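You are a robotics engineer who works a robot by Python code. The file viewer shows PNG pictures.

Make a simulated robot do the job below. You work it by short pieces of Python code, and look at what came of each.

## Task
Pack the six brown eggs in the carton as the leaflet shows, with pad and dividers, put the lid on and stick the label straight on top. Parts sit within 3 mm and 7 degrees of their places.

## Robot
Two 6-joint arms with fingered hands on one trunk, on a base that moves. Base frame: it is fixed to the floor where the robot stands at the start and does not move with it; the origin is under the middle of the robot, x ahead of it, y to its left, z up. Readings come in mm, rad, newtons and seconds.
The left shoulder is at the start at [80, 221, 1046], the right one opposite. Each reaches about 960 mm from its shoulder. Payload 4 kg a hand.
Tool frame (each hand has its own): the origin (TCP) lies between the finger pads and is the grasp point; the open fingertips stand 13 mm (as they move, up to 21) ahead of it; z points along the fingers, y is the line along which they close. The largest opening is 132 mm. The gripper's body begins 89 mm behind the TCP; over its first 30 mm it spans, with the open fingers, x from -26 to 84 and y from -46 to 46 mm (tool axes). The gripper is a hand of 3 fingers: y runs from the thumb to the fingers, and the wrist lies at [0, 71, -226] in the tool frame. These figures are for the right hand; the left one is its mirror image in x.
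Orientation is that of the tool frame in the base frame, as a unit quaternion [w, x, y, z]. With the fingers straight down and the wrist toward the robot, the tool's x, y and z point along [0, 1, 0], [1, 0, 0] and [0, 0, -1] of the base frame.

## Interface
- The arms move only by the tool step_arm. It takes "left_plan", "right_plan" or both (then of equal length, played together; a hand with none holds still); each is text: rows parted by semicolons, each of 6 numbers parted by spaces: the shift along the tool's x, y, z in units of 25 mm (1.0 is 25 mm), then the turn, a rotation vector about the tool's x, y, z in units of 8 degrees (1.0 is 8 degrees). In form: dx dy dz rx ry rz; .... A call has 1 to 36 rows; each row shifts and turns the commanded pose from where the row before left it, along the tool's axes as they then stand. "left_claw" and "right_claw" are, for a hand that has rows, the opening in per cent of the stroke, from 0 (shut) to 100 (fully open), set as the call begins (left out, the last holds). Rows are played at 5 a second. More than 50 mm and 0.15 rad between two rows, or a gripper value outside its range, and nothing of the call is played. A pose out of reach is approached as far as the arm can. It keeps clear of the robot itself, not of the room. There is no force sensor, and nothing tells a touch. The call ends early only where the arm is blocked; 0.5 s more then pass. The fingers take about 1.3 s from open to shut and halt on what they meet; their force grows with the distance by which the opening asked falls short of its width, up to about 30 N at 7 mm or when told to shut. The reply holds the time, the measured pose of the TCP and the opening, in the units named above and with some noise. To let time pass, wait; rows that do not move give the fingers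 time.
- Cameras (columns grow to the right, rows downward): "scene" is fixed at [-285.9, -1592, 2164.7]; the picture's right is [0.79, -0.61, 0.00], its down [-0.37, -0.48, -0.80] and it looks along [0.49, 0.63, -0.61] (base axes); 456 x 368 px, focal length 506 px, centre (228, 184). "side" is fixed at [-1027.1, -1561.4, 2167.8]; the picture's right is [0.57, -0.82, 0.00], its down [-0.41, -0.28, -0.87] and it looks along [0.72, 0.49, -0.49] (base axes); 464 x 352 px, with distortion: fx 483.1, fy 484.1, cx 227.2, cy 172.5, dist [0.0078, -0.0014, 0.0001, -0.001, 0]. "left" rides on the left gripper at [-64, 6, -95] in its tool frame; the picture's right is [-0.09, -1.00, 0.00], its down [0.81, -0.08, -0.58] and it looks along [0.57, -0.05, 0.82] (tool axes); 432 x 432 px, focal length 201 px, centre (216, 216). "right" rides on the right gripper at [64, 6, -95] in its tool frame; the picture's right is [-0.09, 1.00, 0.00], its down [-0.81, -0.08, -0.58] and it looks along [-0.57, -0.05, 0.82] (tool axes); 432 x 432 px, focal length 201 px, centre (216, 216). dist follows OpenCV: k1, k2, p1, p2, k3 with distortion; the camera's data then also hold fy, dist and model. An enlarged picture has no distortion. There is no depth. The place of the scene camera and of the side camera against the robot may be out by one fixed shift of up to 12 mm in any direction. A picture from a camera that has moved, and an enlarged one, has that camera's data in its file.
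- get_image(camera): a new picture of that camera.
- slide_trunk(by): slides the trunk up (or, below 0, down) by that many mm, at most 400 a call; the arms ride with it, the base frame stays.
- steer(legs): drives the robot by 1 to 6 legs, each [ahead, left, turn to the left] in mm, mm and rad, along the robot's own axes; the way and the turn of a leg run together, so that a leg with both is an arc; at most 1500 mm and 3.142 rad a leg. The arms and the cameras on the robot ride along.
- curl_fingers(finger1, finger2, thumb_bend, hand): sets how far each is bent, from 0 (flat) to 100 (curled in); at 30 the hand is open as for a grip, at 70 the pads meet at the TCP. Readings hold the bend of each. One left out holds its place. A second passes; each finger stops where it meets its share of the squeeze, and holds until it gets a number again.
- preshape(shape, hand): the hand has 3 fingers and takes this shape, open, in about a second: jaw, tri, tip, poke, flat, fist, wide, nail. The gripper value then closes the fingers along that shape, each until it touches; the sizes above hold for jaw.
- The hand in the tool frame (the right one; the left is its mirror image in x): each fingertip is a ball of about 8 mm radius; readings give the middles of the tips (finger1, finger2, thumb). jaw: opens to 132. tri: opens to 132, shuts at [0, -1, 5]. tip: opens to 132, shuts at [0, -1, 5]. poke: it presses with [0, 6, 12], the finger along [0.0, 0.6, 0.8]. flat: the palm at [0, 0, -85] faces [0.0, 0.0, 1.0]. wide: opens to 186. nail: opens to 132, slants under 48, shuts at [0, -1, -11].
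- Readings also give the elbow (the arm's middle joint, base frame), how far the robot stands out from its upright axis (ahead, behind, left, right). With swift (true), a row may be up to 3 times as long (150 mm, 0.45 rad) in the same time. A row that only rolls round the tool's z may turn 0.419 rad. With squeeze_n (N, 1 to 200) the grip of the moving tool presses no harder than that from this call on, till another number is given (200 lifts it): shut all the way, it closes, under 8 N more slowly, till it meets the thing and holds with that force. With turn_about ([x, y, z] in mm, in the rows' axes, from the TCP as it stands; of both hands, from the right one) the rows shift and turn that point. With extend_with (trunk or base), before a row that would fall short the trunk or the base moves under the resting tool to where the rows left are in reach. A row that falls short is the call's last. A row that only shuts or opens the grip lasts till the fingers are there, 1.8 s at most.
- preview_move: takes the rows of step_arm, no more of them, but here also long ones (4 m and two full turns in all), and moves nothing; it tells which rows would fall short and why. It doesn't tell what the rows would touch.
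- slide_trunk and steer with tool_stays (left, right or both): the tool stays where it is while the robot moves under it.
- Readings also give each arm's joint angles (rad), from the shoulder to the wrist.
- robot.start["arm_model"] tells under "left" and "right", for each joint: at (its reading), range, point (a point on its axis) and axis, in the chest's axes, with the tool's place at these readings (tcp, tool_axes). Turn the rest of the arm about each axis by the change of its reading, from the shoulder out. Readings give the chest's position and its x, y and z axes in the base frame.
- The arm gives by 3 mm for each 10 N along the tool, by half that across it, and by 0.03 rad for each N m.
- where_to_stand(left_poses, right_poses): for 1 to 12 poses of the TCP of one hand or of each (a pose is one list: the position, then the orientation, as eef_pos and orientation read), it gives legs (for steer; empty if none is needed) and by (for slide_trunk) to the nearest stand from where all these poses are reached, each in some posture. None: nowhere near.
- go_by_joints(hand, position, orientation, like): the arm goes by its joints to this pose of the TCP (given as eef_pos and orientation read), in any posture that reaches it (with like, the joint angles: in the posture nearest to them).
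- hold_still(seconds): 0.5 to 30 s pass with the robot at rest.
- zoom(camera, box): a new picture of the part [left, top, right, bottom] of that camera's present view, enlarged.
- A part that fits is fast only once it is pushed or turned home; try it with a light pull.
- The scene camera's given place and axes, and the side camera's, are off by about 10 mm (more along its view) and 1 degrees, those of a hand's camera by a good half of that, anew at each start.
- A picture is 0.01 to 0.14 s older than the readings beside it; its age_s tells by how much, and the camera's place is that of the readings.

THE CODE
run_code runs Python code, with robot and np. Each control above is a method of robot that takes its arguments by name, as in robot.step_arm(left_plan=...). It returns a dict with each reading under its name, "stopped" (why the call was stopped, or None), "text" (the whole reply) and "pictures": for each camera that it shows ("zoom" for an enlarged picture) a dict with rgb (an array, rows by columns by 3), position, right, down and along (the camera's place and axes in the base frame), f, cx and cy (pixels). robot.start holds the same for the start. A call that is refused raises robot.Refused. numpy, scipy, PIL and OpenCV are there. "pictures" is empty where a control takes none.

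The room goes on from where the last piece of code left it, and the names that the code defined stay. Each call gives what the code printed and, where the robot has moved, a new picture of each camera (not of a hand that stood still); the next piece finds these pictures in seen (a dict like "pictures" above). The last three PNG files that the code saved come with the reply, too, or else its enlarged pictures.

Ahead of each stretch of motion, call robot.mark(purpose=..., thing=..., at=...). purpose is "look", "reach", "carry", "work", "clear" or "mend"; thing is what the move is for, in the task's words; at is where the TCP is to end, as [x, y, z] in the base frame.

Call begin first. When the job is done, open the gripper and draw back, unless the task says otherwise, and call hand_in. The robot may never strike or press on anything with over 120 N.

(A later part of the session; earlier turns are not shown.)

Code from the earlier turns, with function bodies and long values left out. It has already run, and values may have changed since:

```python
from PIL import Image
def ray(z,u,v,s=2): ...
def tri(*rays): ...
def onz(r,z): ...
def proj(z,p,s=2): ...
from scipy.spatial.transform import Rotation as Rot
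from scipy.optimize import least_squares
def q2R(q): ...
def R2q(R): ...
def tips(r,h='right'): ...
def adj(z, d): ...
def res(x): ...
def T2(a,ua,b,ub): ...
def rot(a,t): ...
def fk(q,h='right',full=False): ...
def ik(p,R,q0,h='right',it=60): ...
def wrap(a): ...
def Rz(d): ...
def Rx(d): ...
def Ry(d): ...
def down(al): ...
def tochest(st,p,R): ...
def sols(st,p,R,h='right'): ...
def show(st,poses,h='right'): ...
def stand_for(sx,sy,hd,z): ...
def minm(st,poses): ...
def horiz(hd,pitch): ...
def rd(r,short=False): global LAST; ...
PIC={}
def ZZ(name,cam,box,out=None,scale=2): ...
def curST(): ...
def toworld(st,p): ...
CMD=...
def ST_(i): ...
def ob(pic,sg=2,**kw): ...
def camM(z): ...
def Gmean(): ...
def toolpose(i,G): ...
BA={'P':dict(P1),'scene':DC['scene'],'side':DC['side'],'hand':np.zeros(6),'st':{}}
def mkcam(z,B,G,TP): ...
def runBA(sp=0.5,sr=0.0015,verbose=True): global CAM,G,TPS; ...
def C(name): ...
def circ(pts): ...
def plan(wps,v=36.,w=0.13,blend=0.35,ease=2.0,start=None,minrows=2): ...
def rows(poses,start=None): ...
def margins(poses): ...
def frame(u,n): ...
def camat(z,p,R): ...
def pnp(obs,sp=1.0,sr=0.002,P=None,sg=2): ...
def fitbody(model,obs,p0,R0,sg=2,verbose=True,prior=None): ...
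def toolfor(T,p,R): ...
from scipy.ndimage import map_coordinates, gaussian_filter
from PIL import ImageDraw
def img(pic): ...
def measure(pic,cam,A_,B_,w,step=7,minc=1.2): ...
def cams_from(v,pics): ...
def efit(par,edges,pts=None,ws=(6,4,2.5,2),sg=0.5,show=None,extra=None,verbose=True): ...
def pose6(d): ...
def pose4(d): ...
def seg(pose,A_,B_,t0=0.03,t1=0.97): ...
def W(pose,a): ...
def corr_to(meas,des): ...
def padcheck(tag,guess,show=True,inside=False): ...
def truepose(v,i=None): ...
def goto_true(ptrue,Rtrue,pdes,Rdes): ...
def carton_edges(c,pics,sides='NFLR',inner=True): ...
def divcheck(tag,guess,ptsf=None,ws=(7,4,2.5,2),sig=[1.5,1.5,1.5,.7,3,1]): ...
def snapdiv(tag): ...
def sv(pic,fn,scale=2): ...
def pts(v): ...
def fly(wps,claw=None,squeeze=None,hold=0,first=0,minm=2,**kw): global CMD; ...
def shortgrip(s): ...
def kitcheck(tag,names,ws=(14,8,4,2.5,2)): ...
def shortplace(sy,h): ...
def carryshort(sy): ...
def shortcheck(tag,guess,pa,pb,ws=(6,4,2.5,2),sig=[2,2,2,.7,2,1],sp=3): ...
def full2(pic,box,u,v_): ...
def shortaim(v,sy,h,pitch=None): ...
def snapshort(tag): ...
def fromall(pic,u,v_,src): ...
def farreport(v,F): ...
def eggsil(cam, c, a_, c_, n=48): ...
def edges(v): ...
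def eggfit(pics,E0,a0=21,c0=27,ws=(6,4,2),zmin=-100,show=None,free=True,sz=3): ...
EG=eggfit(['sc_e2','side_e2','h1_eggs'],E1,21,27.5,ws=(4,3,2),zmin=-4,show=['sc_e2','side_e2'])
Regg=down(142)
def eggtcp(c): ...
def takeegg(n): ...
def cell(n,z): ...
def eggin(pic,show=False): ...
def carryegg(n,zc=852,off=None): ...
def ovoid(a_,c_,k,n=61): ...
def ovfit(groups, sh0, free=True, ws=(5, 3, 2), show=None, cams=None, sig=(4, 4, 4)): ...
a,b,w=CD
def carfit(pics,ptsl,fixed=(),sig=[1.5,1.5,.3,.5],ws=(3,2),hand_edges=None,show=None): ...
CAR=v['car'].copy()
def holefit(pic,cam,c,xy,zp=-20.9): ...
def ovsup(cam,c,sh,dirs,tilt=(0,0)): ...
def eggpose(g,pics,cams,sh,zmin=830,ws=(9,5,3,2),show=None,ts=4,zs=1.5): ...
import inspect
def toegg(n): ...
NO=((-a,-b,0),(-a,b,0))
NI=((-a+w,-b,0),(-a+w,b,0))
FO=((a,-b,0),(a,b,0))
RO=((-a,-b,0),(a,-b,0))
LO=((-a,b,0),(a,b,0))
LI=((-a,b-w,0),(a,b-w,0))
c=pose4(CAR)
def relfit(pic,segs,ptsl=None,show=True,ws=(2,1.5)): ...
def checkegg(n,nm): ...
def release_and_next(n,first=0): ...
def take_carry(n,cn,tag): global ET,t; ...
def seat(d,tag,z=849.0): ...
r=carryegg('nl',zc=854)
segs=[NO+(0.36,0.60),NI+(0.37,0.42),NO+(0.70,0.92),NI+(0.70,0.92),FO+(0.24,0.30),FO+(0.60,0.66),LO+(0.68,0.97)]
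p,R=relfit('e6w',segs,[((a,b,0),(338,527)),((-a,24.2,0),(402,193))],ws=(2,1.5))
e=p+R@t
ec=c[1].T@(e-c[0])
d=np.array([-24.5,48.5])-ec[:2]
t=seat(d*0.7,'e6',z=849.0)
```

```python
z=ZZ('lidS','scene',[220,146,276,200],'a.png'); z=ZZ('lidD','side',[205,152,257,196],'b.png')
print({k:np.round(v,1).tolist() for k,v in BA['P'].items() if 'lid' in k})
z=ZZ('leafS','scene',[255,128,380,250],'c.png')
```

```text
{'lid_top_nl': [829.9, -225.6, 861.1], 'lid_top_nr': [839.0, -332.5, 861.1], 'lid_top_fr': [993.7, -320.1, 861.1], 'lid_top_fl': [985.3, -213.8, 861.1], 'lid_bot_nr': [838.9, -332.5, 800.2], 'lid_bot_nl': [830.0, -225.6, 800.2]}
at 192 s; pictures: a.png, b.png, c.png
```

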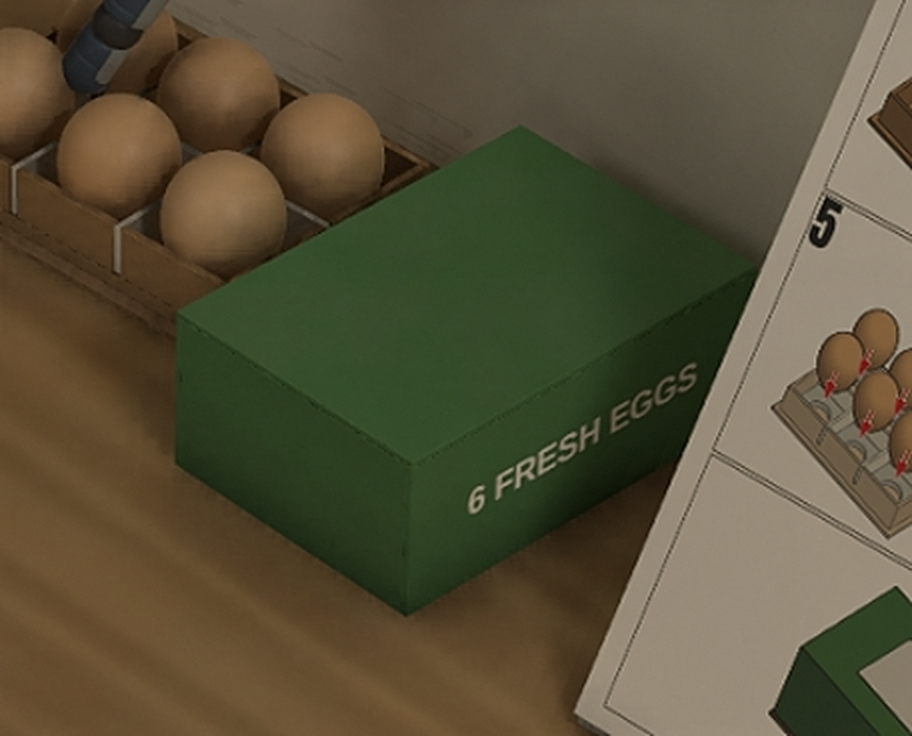

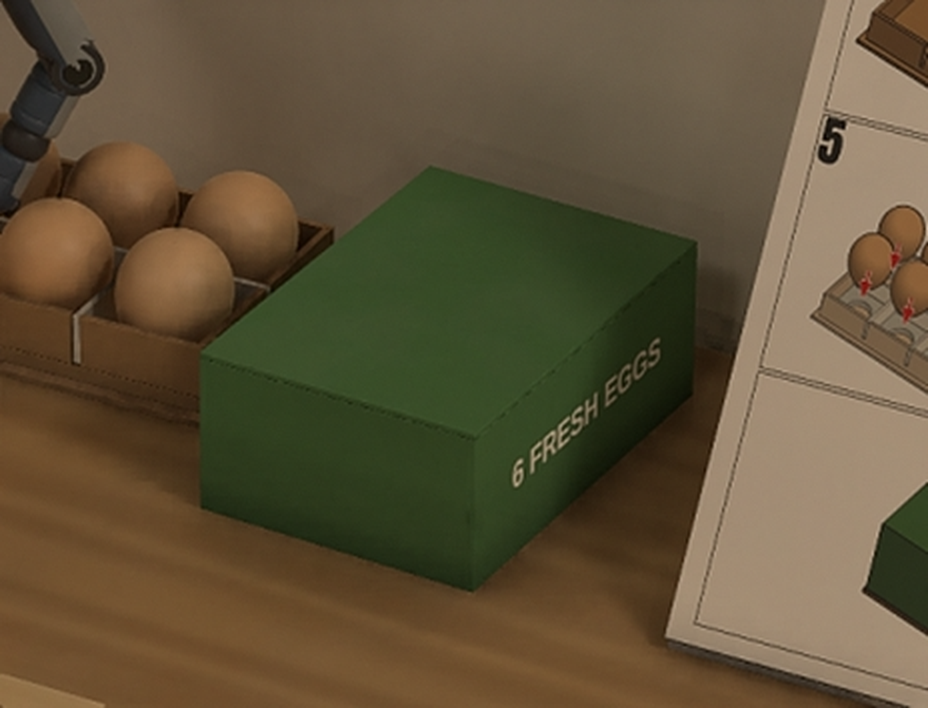

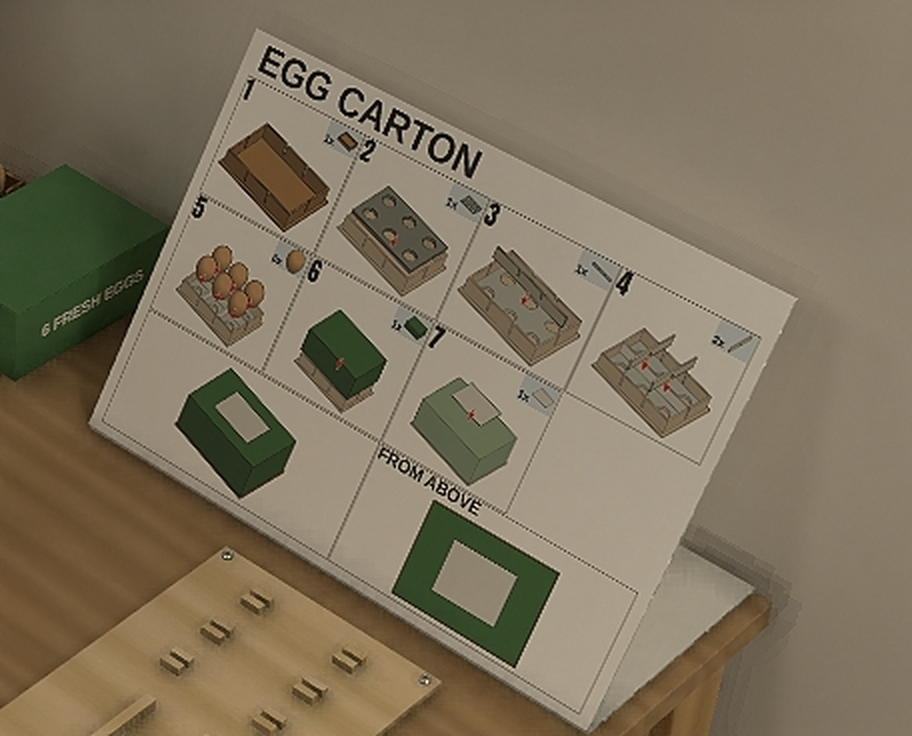

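```python
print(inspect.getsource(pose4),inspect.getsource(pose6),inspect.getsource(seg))
i4=PIC['lid4']['state']; p4,R4=TPS[i4]; p0,R0=toolpose(i4,G); d4=np.r_[np.degrees(Rot.from_matrix(R4@R0.T).as_rotvec()),p4-p0]
def lid_edges(v):
    L=pose4(v['lid']); hx,hy,h=v['dim']; E=[]
    for k in ('lidS','lidD'):
        E+=[(k,)+seg(L,(-hx,hy,0),(hx,hy,0),0.05,0.95),(k,)+seg(L,(hx,hy,0),(hx,-hy,0),0.05,0.9),(k,)+seg(L,(-hx,hy,0),(-hx,hy,-h),0.05,0.95),
            (k,)+seg(L,(-hx,hy,-h),(-hx,-hy,-h),0.05,0.95),(k,)+seg(L,(-hx,-hy,-h),(hx,-hy,-h),0.05,0.7),(k,)+seg(L,(-hx,-hy,0),(hx,-hy,0),0.05,0.9),(k,)+seg(L,(-hx,-hy,0),(-hx,hy,0),0.05,0.95)]
    E+=[('lidD',)+seg(L,(hx,-hy,0),(hx,-hy,-h),0.05,0.95)]
    E+=[('lid4',)+seg(L,(-hx,hy,0),(hx,hy,0),0.3,0.97),('lid4',)+seg(L,(hx,hy,0),(hx,-hy,0),0.03,0.4),('lid4',)+seg(L,(hx,hy,0),(hx,hy,-h),0.05,0.5),('lid4',)+seg(L,(-hx,hy,-h),(hx,hy,-h),0.02,0.3)]
    cc=pose4(CAR)
    E+=[('lidD',)+seg(cc,(a,-b,0),(a,b,0),0.01,0.06),('lidS',)+seg(cc,(a,-b,0),(a,b,0),0.01,0.1)]
    return E
def lid_pts(v):
    L=pose4(v['lid']); hx,hy,h=v['dim']
    P_=[('lidS',(-hx,hy,0),(178,315)),('lidS',(hx,hy,0),(521,125)),('lidS',(-hx,-hy,0),(413,464)),('lidS',(-hx,-hy,-h),(407,617)),('lidS',(-hx,hy,-h),(175,464)),
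        ('lidD',(-hx,hy,0),(200,351)),('lidD',(hx,hy,0),(431,165)),('lidD',(hx,-hy,0),(697,241)),('lidD',(-hx,-hy,0),(476,436)),('lidD',(-hx,-hy,-h),(473,592)),('lidD',(-hx,hy,-h),(201,508)),('lid4',(hx,hy,0),(229,801))]
    return [(k,W(L,x),np.array(uv,float),3) for k,x,uv in P_]
v=efit({'lid':([912,-273,861,4.6],[3,3,1,1]),'dim':([77.7,53.5,61],[2,2,1]),'st%d'%i4:(d4,[.1,.1,.1,.4,.4,.8]),'scene':([0.2,0.05],.2),'side':([0.4,0.25],.2)},lid_edges,lid_pts,ws=(3,2),show=['lidS','lidD','lid4'],extra=lambda v:[(v['lid'][2]-v['dim'][2]-800)/0.3])
LID=v['lid']; LD=v['dim']
```

```text
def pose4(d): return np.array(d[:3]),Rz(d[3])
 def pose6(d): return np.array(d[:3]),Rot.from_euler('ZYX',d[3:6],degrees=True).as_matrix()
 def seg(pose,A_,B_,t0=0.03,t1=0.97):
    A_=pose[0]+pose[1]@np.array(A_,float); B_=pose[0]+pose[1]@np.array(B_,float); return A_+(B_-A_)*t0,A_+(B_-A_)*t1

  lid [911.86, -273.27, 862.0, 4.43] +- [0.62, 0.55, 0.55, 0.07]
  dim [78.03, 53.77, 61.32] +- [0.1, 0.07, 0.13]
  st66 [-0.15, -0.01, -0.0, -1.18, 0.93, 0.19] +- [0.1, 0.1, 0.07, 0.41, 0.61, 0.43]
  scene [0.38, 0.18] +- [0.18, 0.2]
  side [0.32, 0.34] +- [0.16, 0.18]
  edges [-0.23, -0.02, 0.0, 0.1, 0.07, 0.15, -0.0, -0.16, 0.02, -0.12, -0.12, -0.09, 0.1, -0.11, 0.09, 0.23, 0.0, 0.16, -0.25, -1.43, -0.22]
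at 192 s; pictures: a.png, b.png, c.png
```

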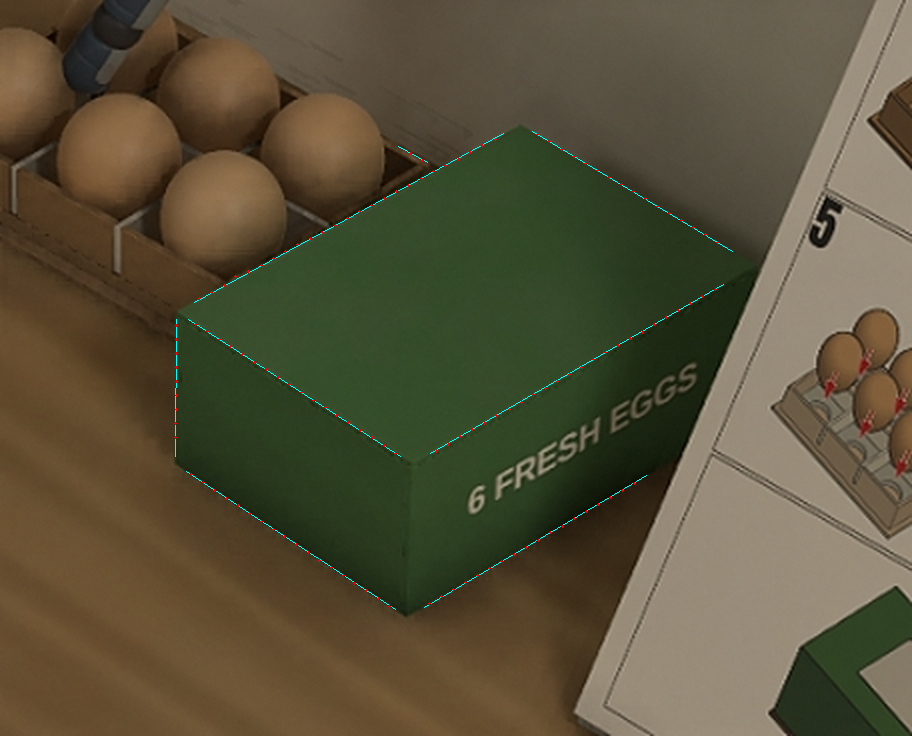

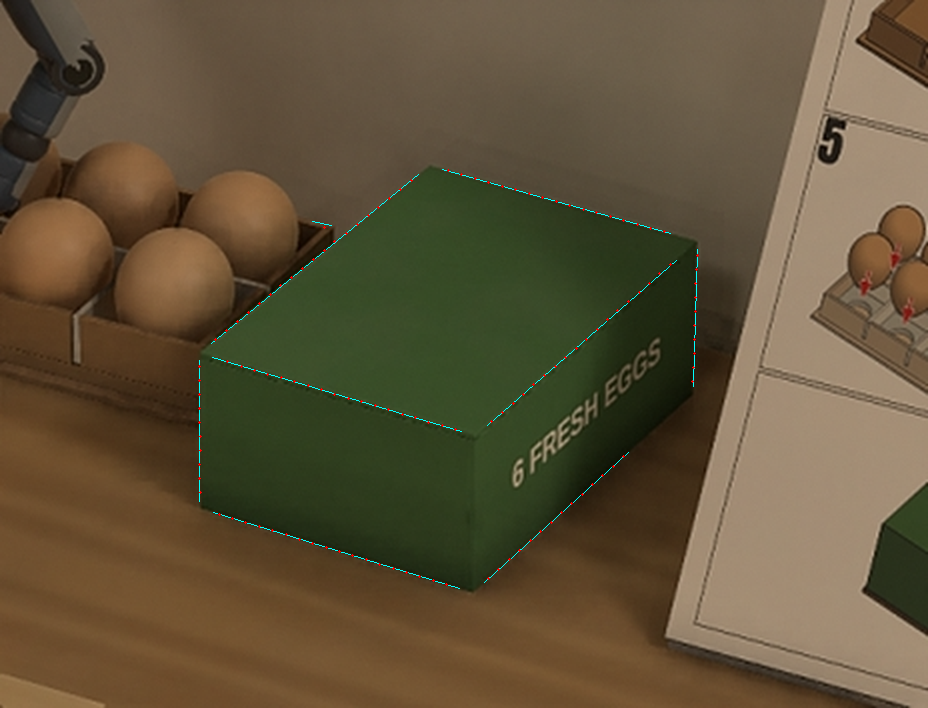

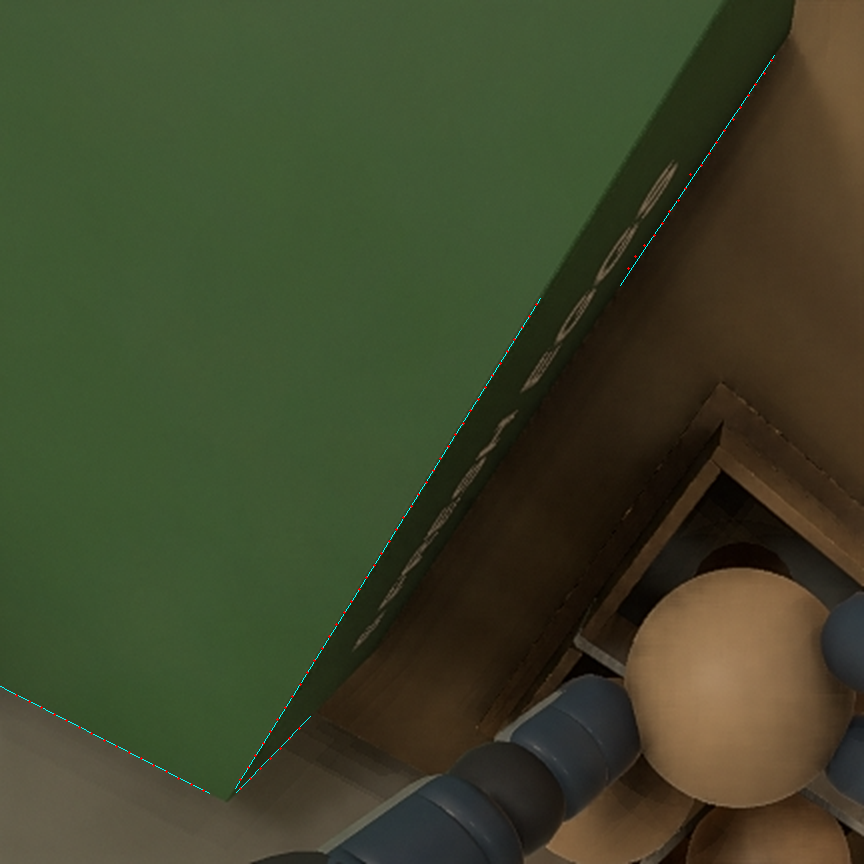

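```python
Rl=down(90+LID[3]); pl=np.array([LID[0],LID[1],851.5])+[0.8,0.3,0]-Rl@np.array([0,-0.5,0])
Rp=down(180+CAR[3]); pp=np.array([CAR[0],CAR[1],854.5])
show(curST(),{'pick':(pl,Rl),'lift':(pl+[0,0,70],Rl),'over':(pp+[0,0,70],Rp),'place':(pp,Rp)})
release_and_next(None,first=1)
z=ZZ('allE','right',[0,0,330,330],'a.png')
robot.mark(purpose='reach',thing='lid',at=[round(float(x),1) for x in pl])
mid=(CMD[0]+pl)/2; mid[2]=896; hi=pl.copy(); hi[2]=892
r=fly([(mid,down(112)),(hi,Rl),(pl+[0,0,22],Rl,14)],claw=92)
z=ZZ('lidH','right',[0,0,432,432],'b.png'); z=ZZ('lidS2','scene',[200,120,280,200],'c.png')
```

```text
stand (333.7, -109.9, np.float64(20.903410038856673), 1519.4) shoulder [ 485.6 -288.4 1519.7]
pick         [  9   9  74 -40 -89 -80] m  26 | [  9   9  74 140  89 100] m  24 [ 579. -269. 1155.]
lift         [  9   7  88 -40 -99 -88] m  16 | [  9   7  88 140  99  92] m  16 [ 570. -271. 1153.]
over         [  -4    3   94  -13  -59 -160] m  12 | [ -4   3  94 167  59  20] m  -3 [ 536. -265. 1147.]
place        [  -4    4   81  -15  -47 -156] m  16 | [ -4   4  81 165  47  24] m  -1 [ 542. -262. 1148.]
t 194.9 stopped None p [887.6, -67.7, 888.9] alpha 142.1 z [-0.002, -0.001, -1.0] w 47.5
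 q [-17.0, 9.0, 0.0, 81.0, -39.0, -81.0, -101.0] tips [[11.6, 32.6, 5.8], [-11.9, 30.3, 4.8], [0.6, -33.7, 3.9]] bend [55.0, 56.0, 56.0] chest [333.7, -109.9, 1519.4] base [330.9, -111.8, 0.363]
 err [-0.1 -0.2 -1.1] [-0.05, 0.1, 0.05] rows 6 margin (35, 4)
t 197.5 stopped None p [911.5, -272.9, 873.9] alpha 94.5 z [-0.002, 0.004, -1.0] w 121.0
 q [9.0, 8.0, 0.0, 80.0, -39.0, -92.0, -83.0] tips [[12.2, 68.5, 4.9], [-12.2, 68.5, 5.7], [-0.4, -70.7, 4.3]] bend [33.0, 34.0, 34.0] chest [333.5, -109.9, 1520.3] base [330.9, -111.8, 0.363]
 err [-1.1 -0.4  0.4] [0.22, 0.12, 0.04] rows 11 margin (21, 4)
at 197 s; pictures: scene, right, side, a.png, b.png, c.png
```

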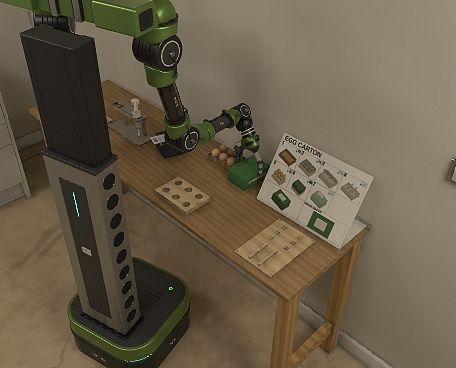

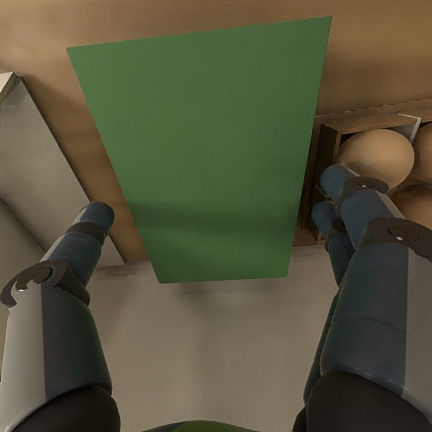

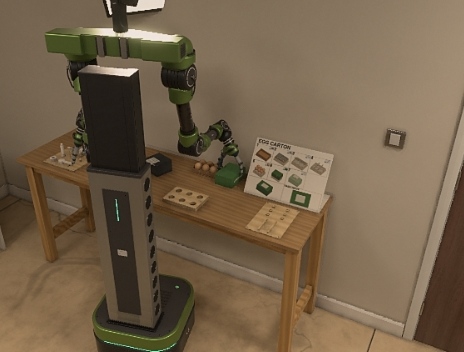

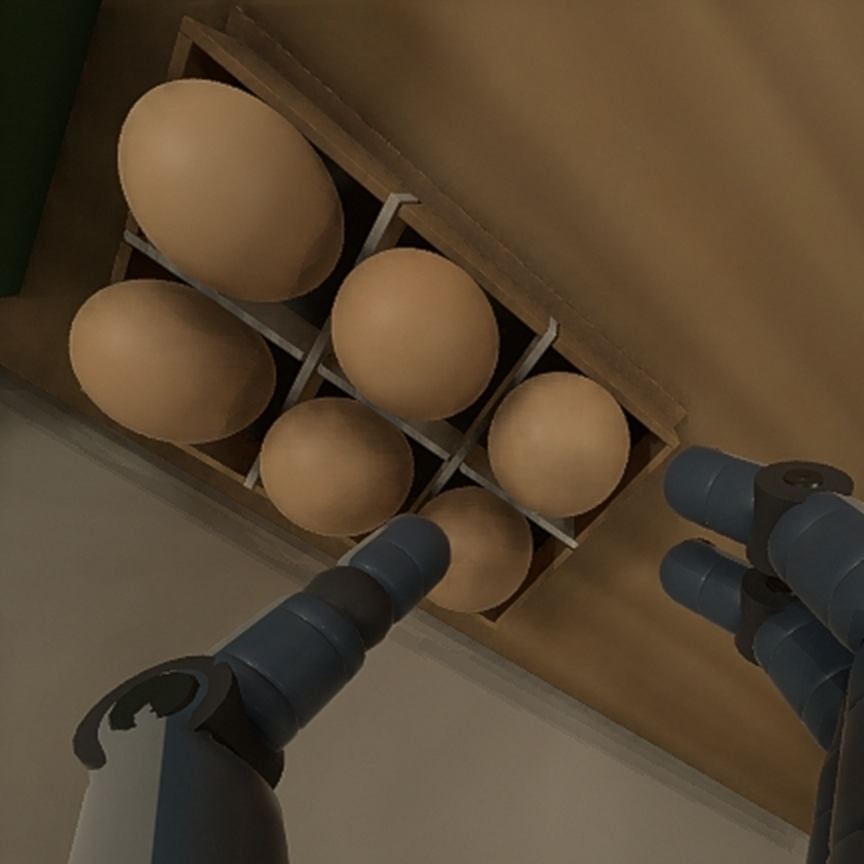

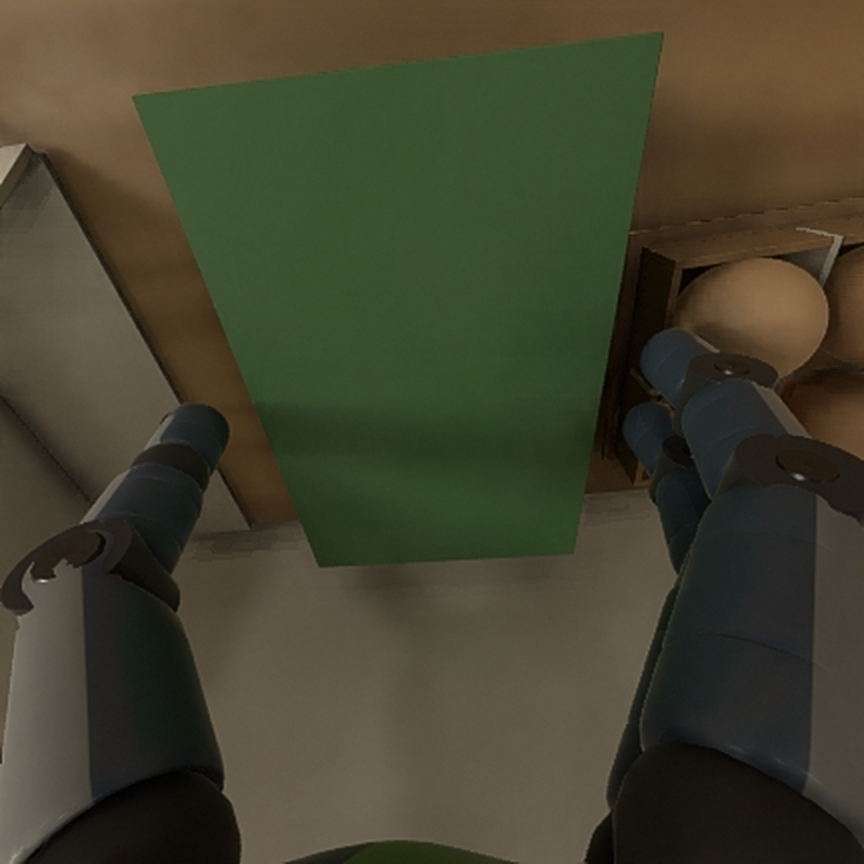

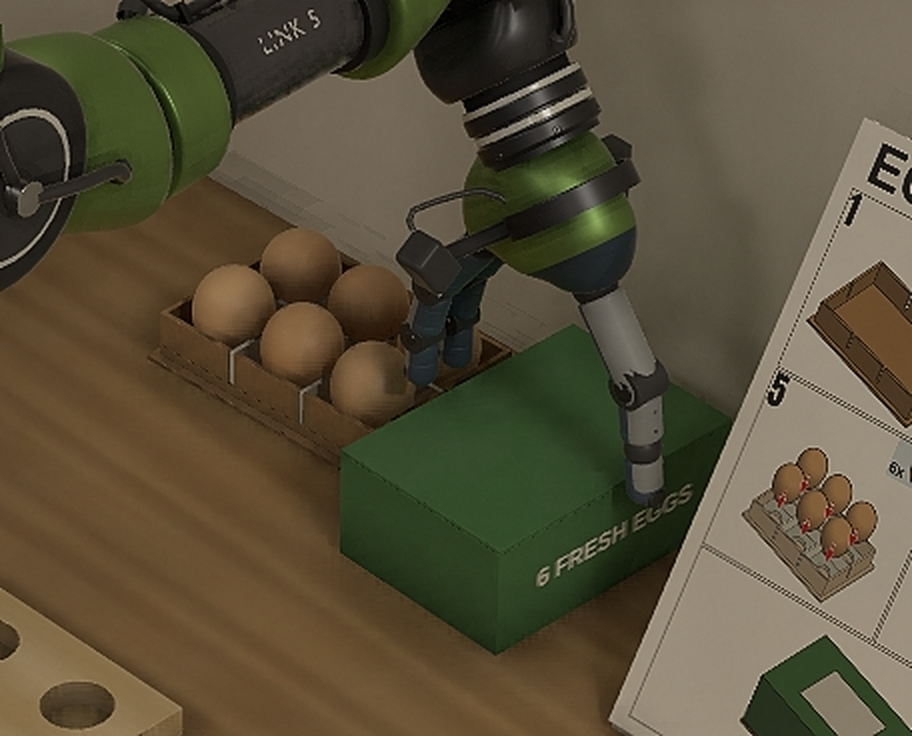

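```python
CMDs=CMD
CMD=[np.array([887.7,-67.5,890.]),Regg]
segs=[NO+(0.03,0.30),NO+(0.37,0.63),NO+(0.70,0.96),NI+(0.70,0.96),NI+(0.03,0.1),LO+(0.05,0.45),LO+(0.55,0.95),LI+(0.55,0.7),FO+(0.22,0.30),RO+(0.02,0.12),RO+(0.54,0.62)]
p,R=relfit('allE',segs,[((a,b,0),(496,624)),((-a,b,0),(680,443)),((-a,-b,0),(184,17))],ws=(2,1.5),show=False)
CMD=CMDs
TPS[PIC['allE']['state']]=(p,R)
E0={n:cell(n,834.5) for n in ['fr','fm','fl','nr','nm','nl']}
Ee=eggfit(['allE'],E0,21,23.1,ws=(8,5,3,2),free=False,sz=0.3,show=['allE'],zmin=-6)
for n in Ee: print(n,(c[1].T@(Ee[n]-E0[n])).round(1))
def lidin(pic,g,show=True,ws=(8,4,2),pts=None,rs=1.0):
    """lid pose in tool frame from a hand picture (top face edges)"""
    i=PIC[pic]['state']; p0,R0=toolpose(i,G); hx,hy,h=LD
    def Lp(v): d=v['d']; return p0+R0@(g[0]+d[:3]),R0@Rot.from_rotvec(np.radians(d[3:])).as_matrix()@g[1]
    def edges(v):
        L=Lp(v); return [(pic,)+seg(L,(-hx,hy,0),(hx,hy,0),*tt) for tt in ((0.03,0.3),(0.75,0.97))]+[(pic,)+seg(L,(-hx,-hy,0),(hx,-hy,0),*tt) for tt in ((0.03,0.3),(0.75,0.97))]+[(pic,)+seg(L,(-hx,-hy,0),(-hx,hy,0)),(pic,)+seg(L,(hx,-hy,0),(hx,hy,0))]
    def P_(v):
        L=Lp(v); return [(pic,W(L,x),np.array(uv,float),2) for x,uv in zip([(-hx,-hy,0),(-hx,hy,0),(hx,hy,0),(hx,-hy,0)],pts) if uv is not None]
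    v=efit({'d':(np.zeros(6),[3,3,3,rs,rs,2])},edges,P_ if pts else None,ws=ws,show=None); d=v['d']
    o=(g[0]+d[:3],Rot.from_rotvec(np.radians(d[3:])).as_matrix()@g[1]); print('lid in tool',o[0].round(2).tolist(),'rot',d[3:].round(2).tolist()); return o
g=(CMD[1].T@(np.array(LID[:3])-CMD[0]),CMD[1].T@Rz(LID[3]))
LT0=lidin('lidH',g,pts=[(132,97),(663,32),(573,554),(319,567)],ws=(3,2))
```

```text
st80 [0.02, 0.0, -0.05, -1.29, 0.68, 0.29] +- [0.1, 0.09, 0.06, 0.13, 0.19, 0.18]
  edges [-0.47, 0.4, 0.28, -0.33, -0.0, 0.07, -0.23, -0.07, 0.05, 0.09, 0.04]
a,c [21.3, 23.1] n 215 med 0.1576373776489749
fr [-3.1 -3.6  0. ]
fm [-3.4 -3.3  0.1]
fl [-3.  -3.4 -1.5]
nr [-2.7 -3.7  0. ]
nm [-2.9 -3.4  0. ]
nl [-2.9 -3.4 -0.9]
  d [-0.74, 0.47, 0.01, 0.19, -0.34, 0.09] +- [0.06, 0.16, 0.11, 0.31, 0.1, 0.06]
  edges [0.12, -0.08, 0.13, -0.1, -0.0, 0.03]
lid in tool [0.08, -0.26, 11.52] rot [0.19, -0.34, 0.09]
at 197 s; pictures: a.png
```

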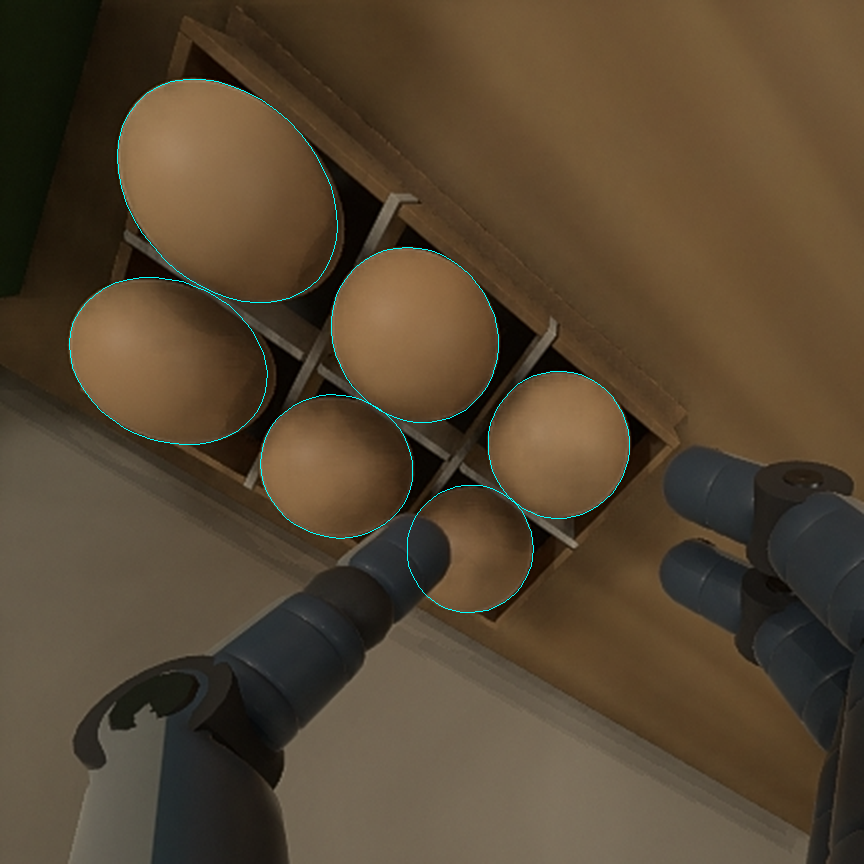

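```python
def circfit(pic,cam,cen,z,r0,w=(14,6,3)):
    I=img(pic); x=np.r_[cen[:2],r0]
    for w_ in w:
        th=np.linspace(0,2*np.pi,48,endpoint=False); Pn=np.stack([x[0]+x[2]*np.cos(th),x[1]+x[2]*np.sin(th),np.full(48,z)],1); uv=proj(cam,Pn,1); out=[]
        for q in range(48):
            t=uv[(q+1)%48]-uv[q-1]; t/=np.linalg.norm(t); nn=np.array([-t[1],t[0]]); nn*=np.sign(nn@(uv[q]-uv.mean(0)))
            ss=np.arange(-w_-1,w_+1.01,0.25); gg=uv[q]+ss[:,None]*nn-0.5
            if gg.min()<1 or gg.max()>430: continue
            pr=map_coordinates(I[...,0],[gg[:,1],gg[:,0]],order=1); d=pr[4:]-pr[:-4]; j=np.argmax(d)
            out.append(onz(ray(cam,*(uv[q]+nn*ss[2:-2][j]),s=1),z))
        o=np.array(out); s=least_squares(lambda x:np.linalg.norm(o[:,:2]-x[:2],axis=1)-x[2],x,loss='cauchy',f_scale=0.2); x=s.x
    return x,np.median(abs(s.fun))
for pic,holes,eg in (('e2h',['fr'],'fm'),('e3h',['fm'],'fl'),('e4h',['fm','fl'],'nr'),('e5h',['nr','fl'],'nm'),('e6h',['nm'],'nl')):
    cam=C(pic)
    e=eggfit([pic],{'e':EG[eg]+[1.5,.5,0]},21,23.1,ws=(12,6,3,2),free=False,sz=0.05)['e']; off=e-EG[eg]
    for h in holes:
        x,m=circfit(pic,cam,EG[h]+off,820,17.5); print(pic,h,'hole r %.2f'%x[2],'egg-hole',(EG[h][:2]+off[:2]-x[:2]).round(2).tolist(),'res %.2f'%m)
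z=ZZ('leaf5','scene',[276,157,300,177],'a.png',); z=ZZ('leaf5d','side',[248,160,274,182],'b.png')
```

```text
a,c [21.0, 23.1] n 42 med 0.1036862412968204
e2h fr hole r 17.04 egg-hole [-2.39, -3.33] res 0.08
a,c [21.0, 23.1] n 46 med 0.13518018757514538
e3h fm hole r 17.29 egg-hole [-2.6, -2.66] res 0.08
a,c [21.0, 23.1] n 48 med 0.09469366917758262
e4h fm hole r 17.12 egg-hole [-2.15, -3.17] res 0.15
e4h fl hole r 17.09 egg-hole [-2.01, -3.2] res 0.15
a,c [21.0, 23.1] n 48 med 0.08883075775104965
e5h nr hole r 17.11 egg-hole [-2.54, -3.1] res 0.07
e5h fl hole r 17.08 egg-hole [-2.41, -3.33] res 0.16
a,c [21.0, 23.1] n 48 med 0.08797356123735826
e6h nm hole r 17.20 egg-hole [-2.56, -3.08] res 0.07
at 197 s; pictures: a.png, b.png
```

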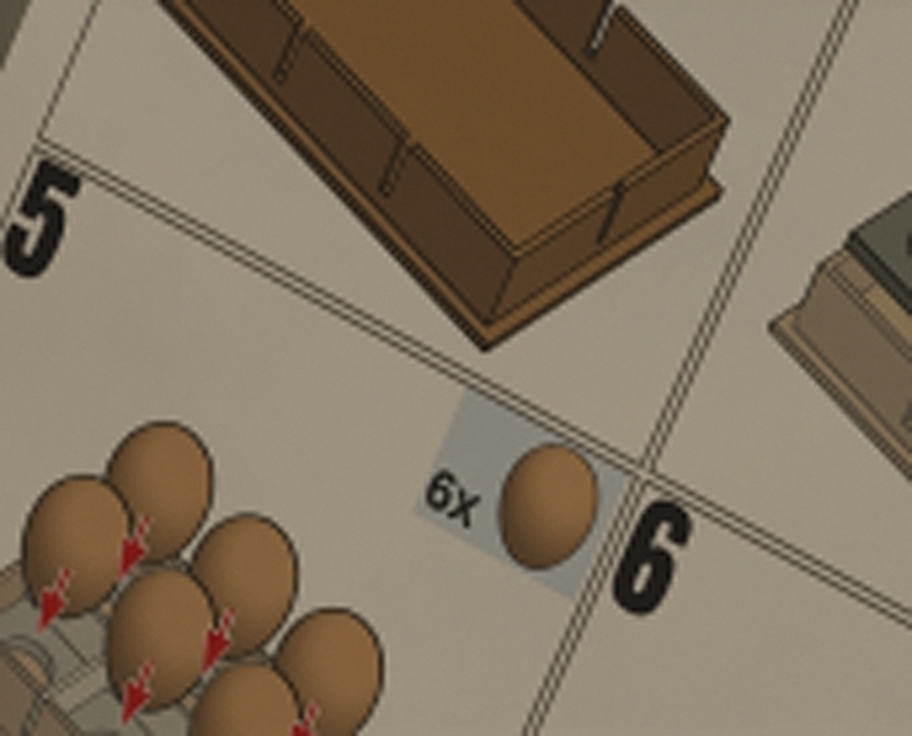

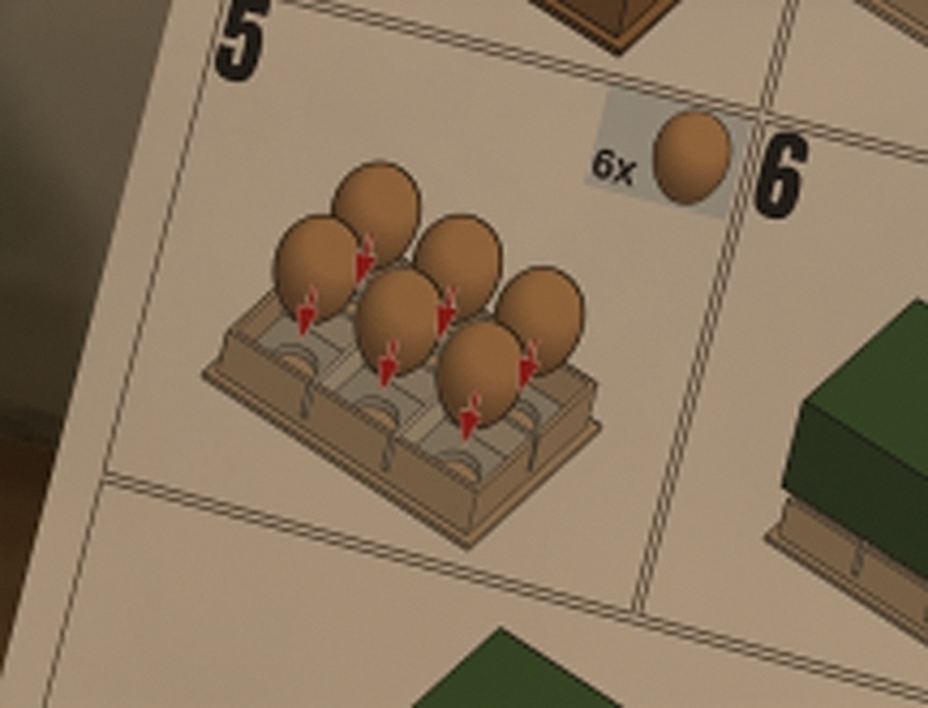

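```python
def sheet(ks,fn,n=3):
    ims=[Image.fromarray(PIC[k]['rgb']).resize((432,int(432*PIC[k]['rgb'].shape[0]/PIC[k]['rgb'].shape[1]))) for k in ks]
    S=Image.new('RGB',(432*n,432*((len(ks)+n-1)//n)))
    for j,(k,im) in enumerate(zip(ks,ims)):
        ImageDraw.Draw(im).text((4,4),k,fill=(255,255,0)); S.paste(im,(432*(j%n),432*(j//n)))
    S.save(fn)
print([k for k in PIC if PIC[k]['state']<5])
sheet(['sc_e2','side_e2','sc_e3','h33_egg','h33_e2','sc_h33','side_h33','h34_egg','h35_egg'],'a.png')
sheet(['side_h34','side_h35','sc_h35','h36_all','sc_h36','side_h36','h38_all','sc_h38b','side_h38b'],'b.png')
```

```text
['h1_carton', 'h1_eggs', 'h1_kit', 'sc_label1', 'side_label1', 'side_left1', 'h2_padL', 'h2_padR', 'h2_div', 'sc_h2', 'side_h2', 'h2_fing', 'side_carton', 'side_kit', 'side_eggs', 'sc_carton', 'sc_kit', 'sc_eggs', 'sc_label', 'sc_hand0', 'side_hand0', 'sc_left0', 'sc_tabR', 'side_tabR', 'side_base', 'sc_div', 'side_div', 'sc_lab2', 'h0_thumb', 'h0_fing', 'sc_h3', 'side_h3', 'h3_all']
at 197 s; pictures: a.png, b.png
```

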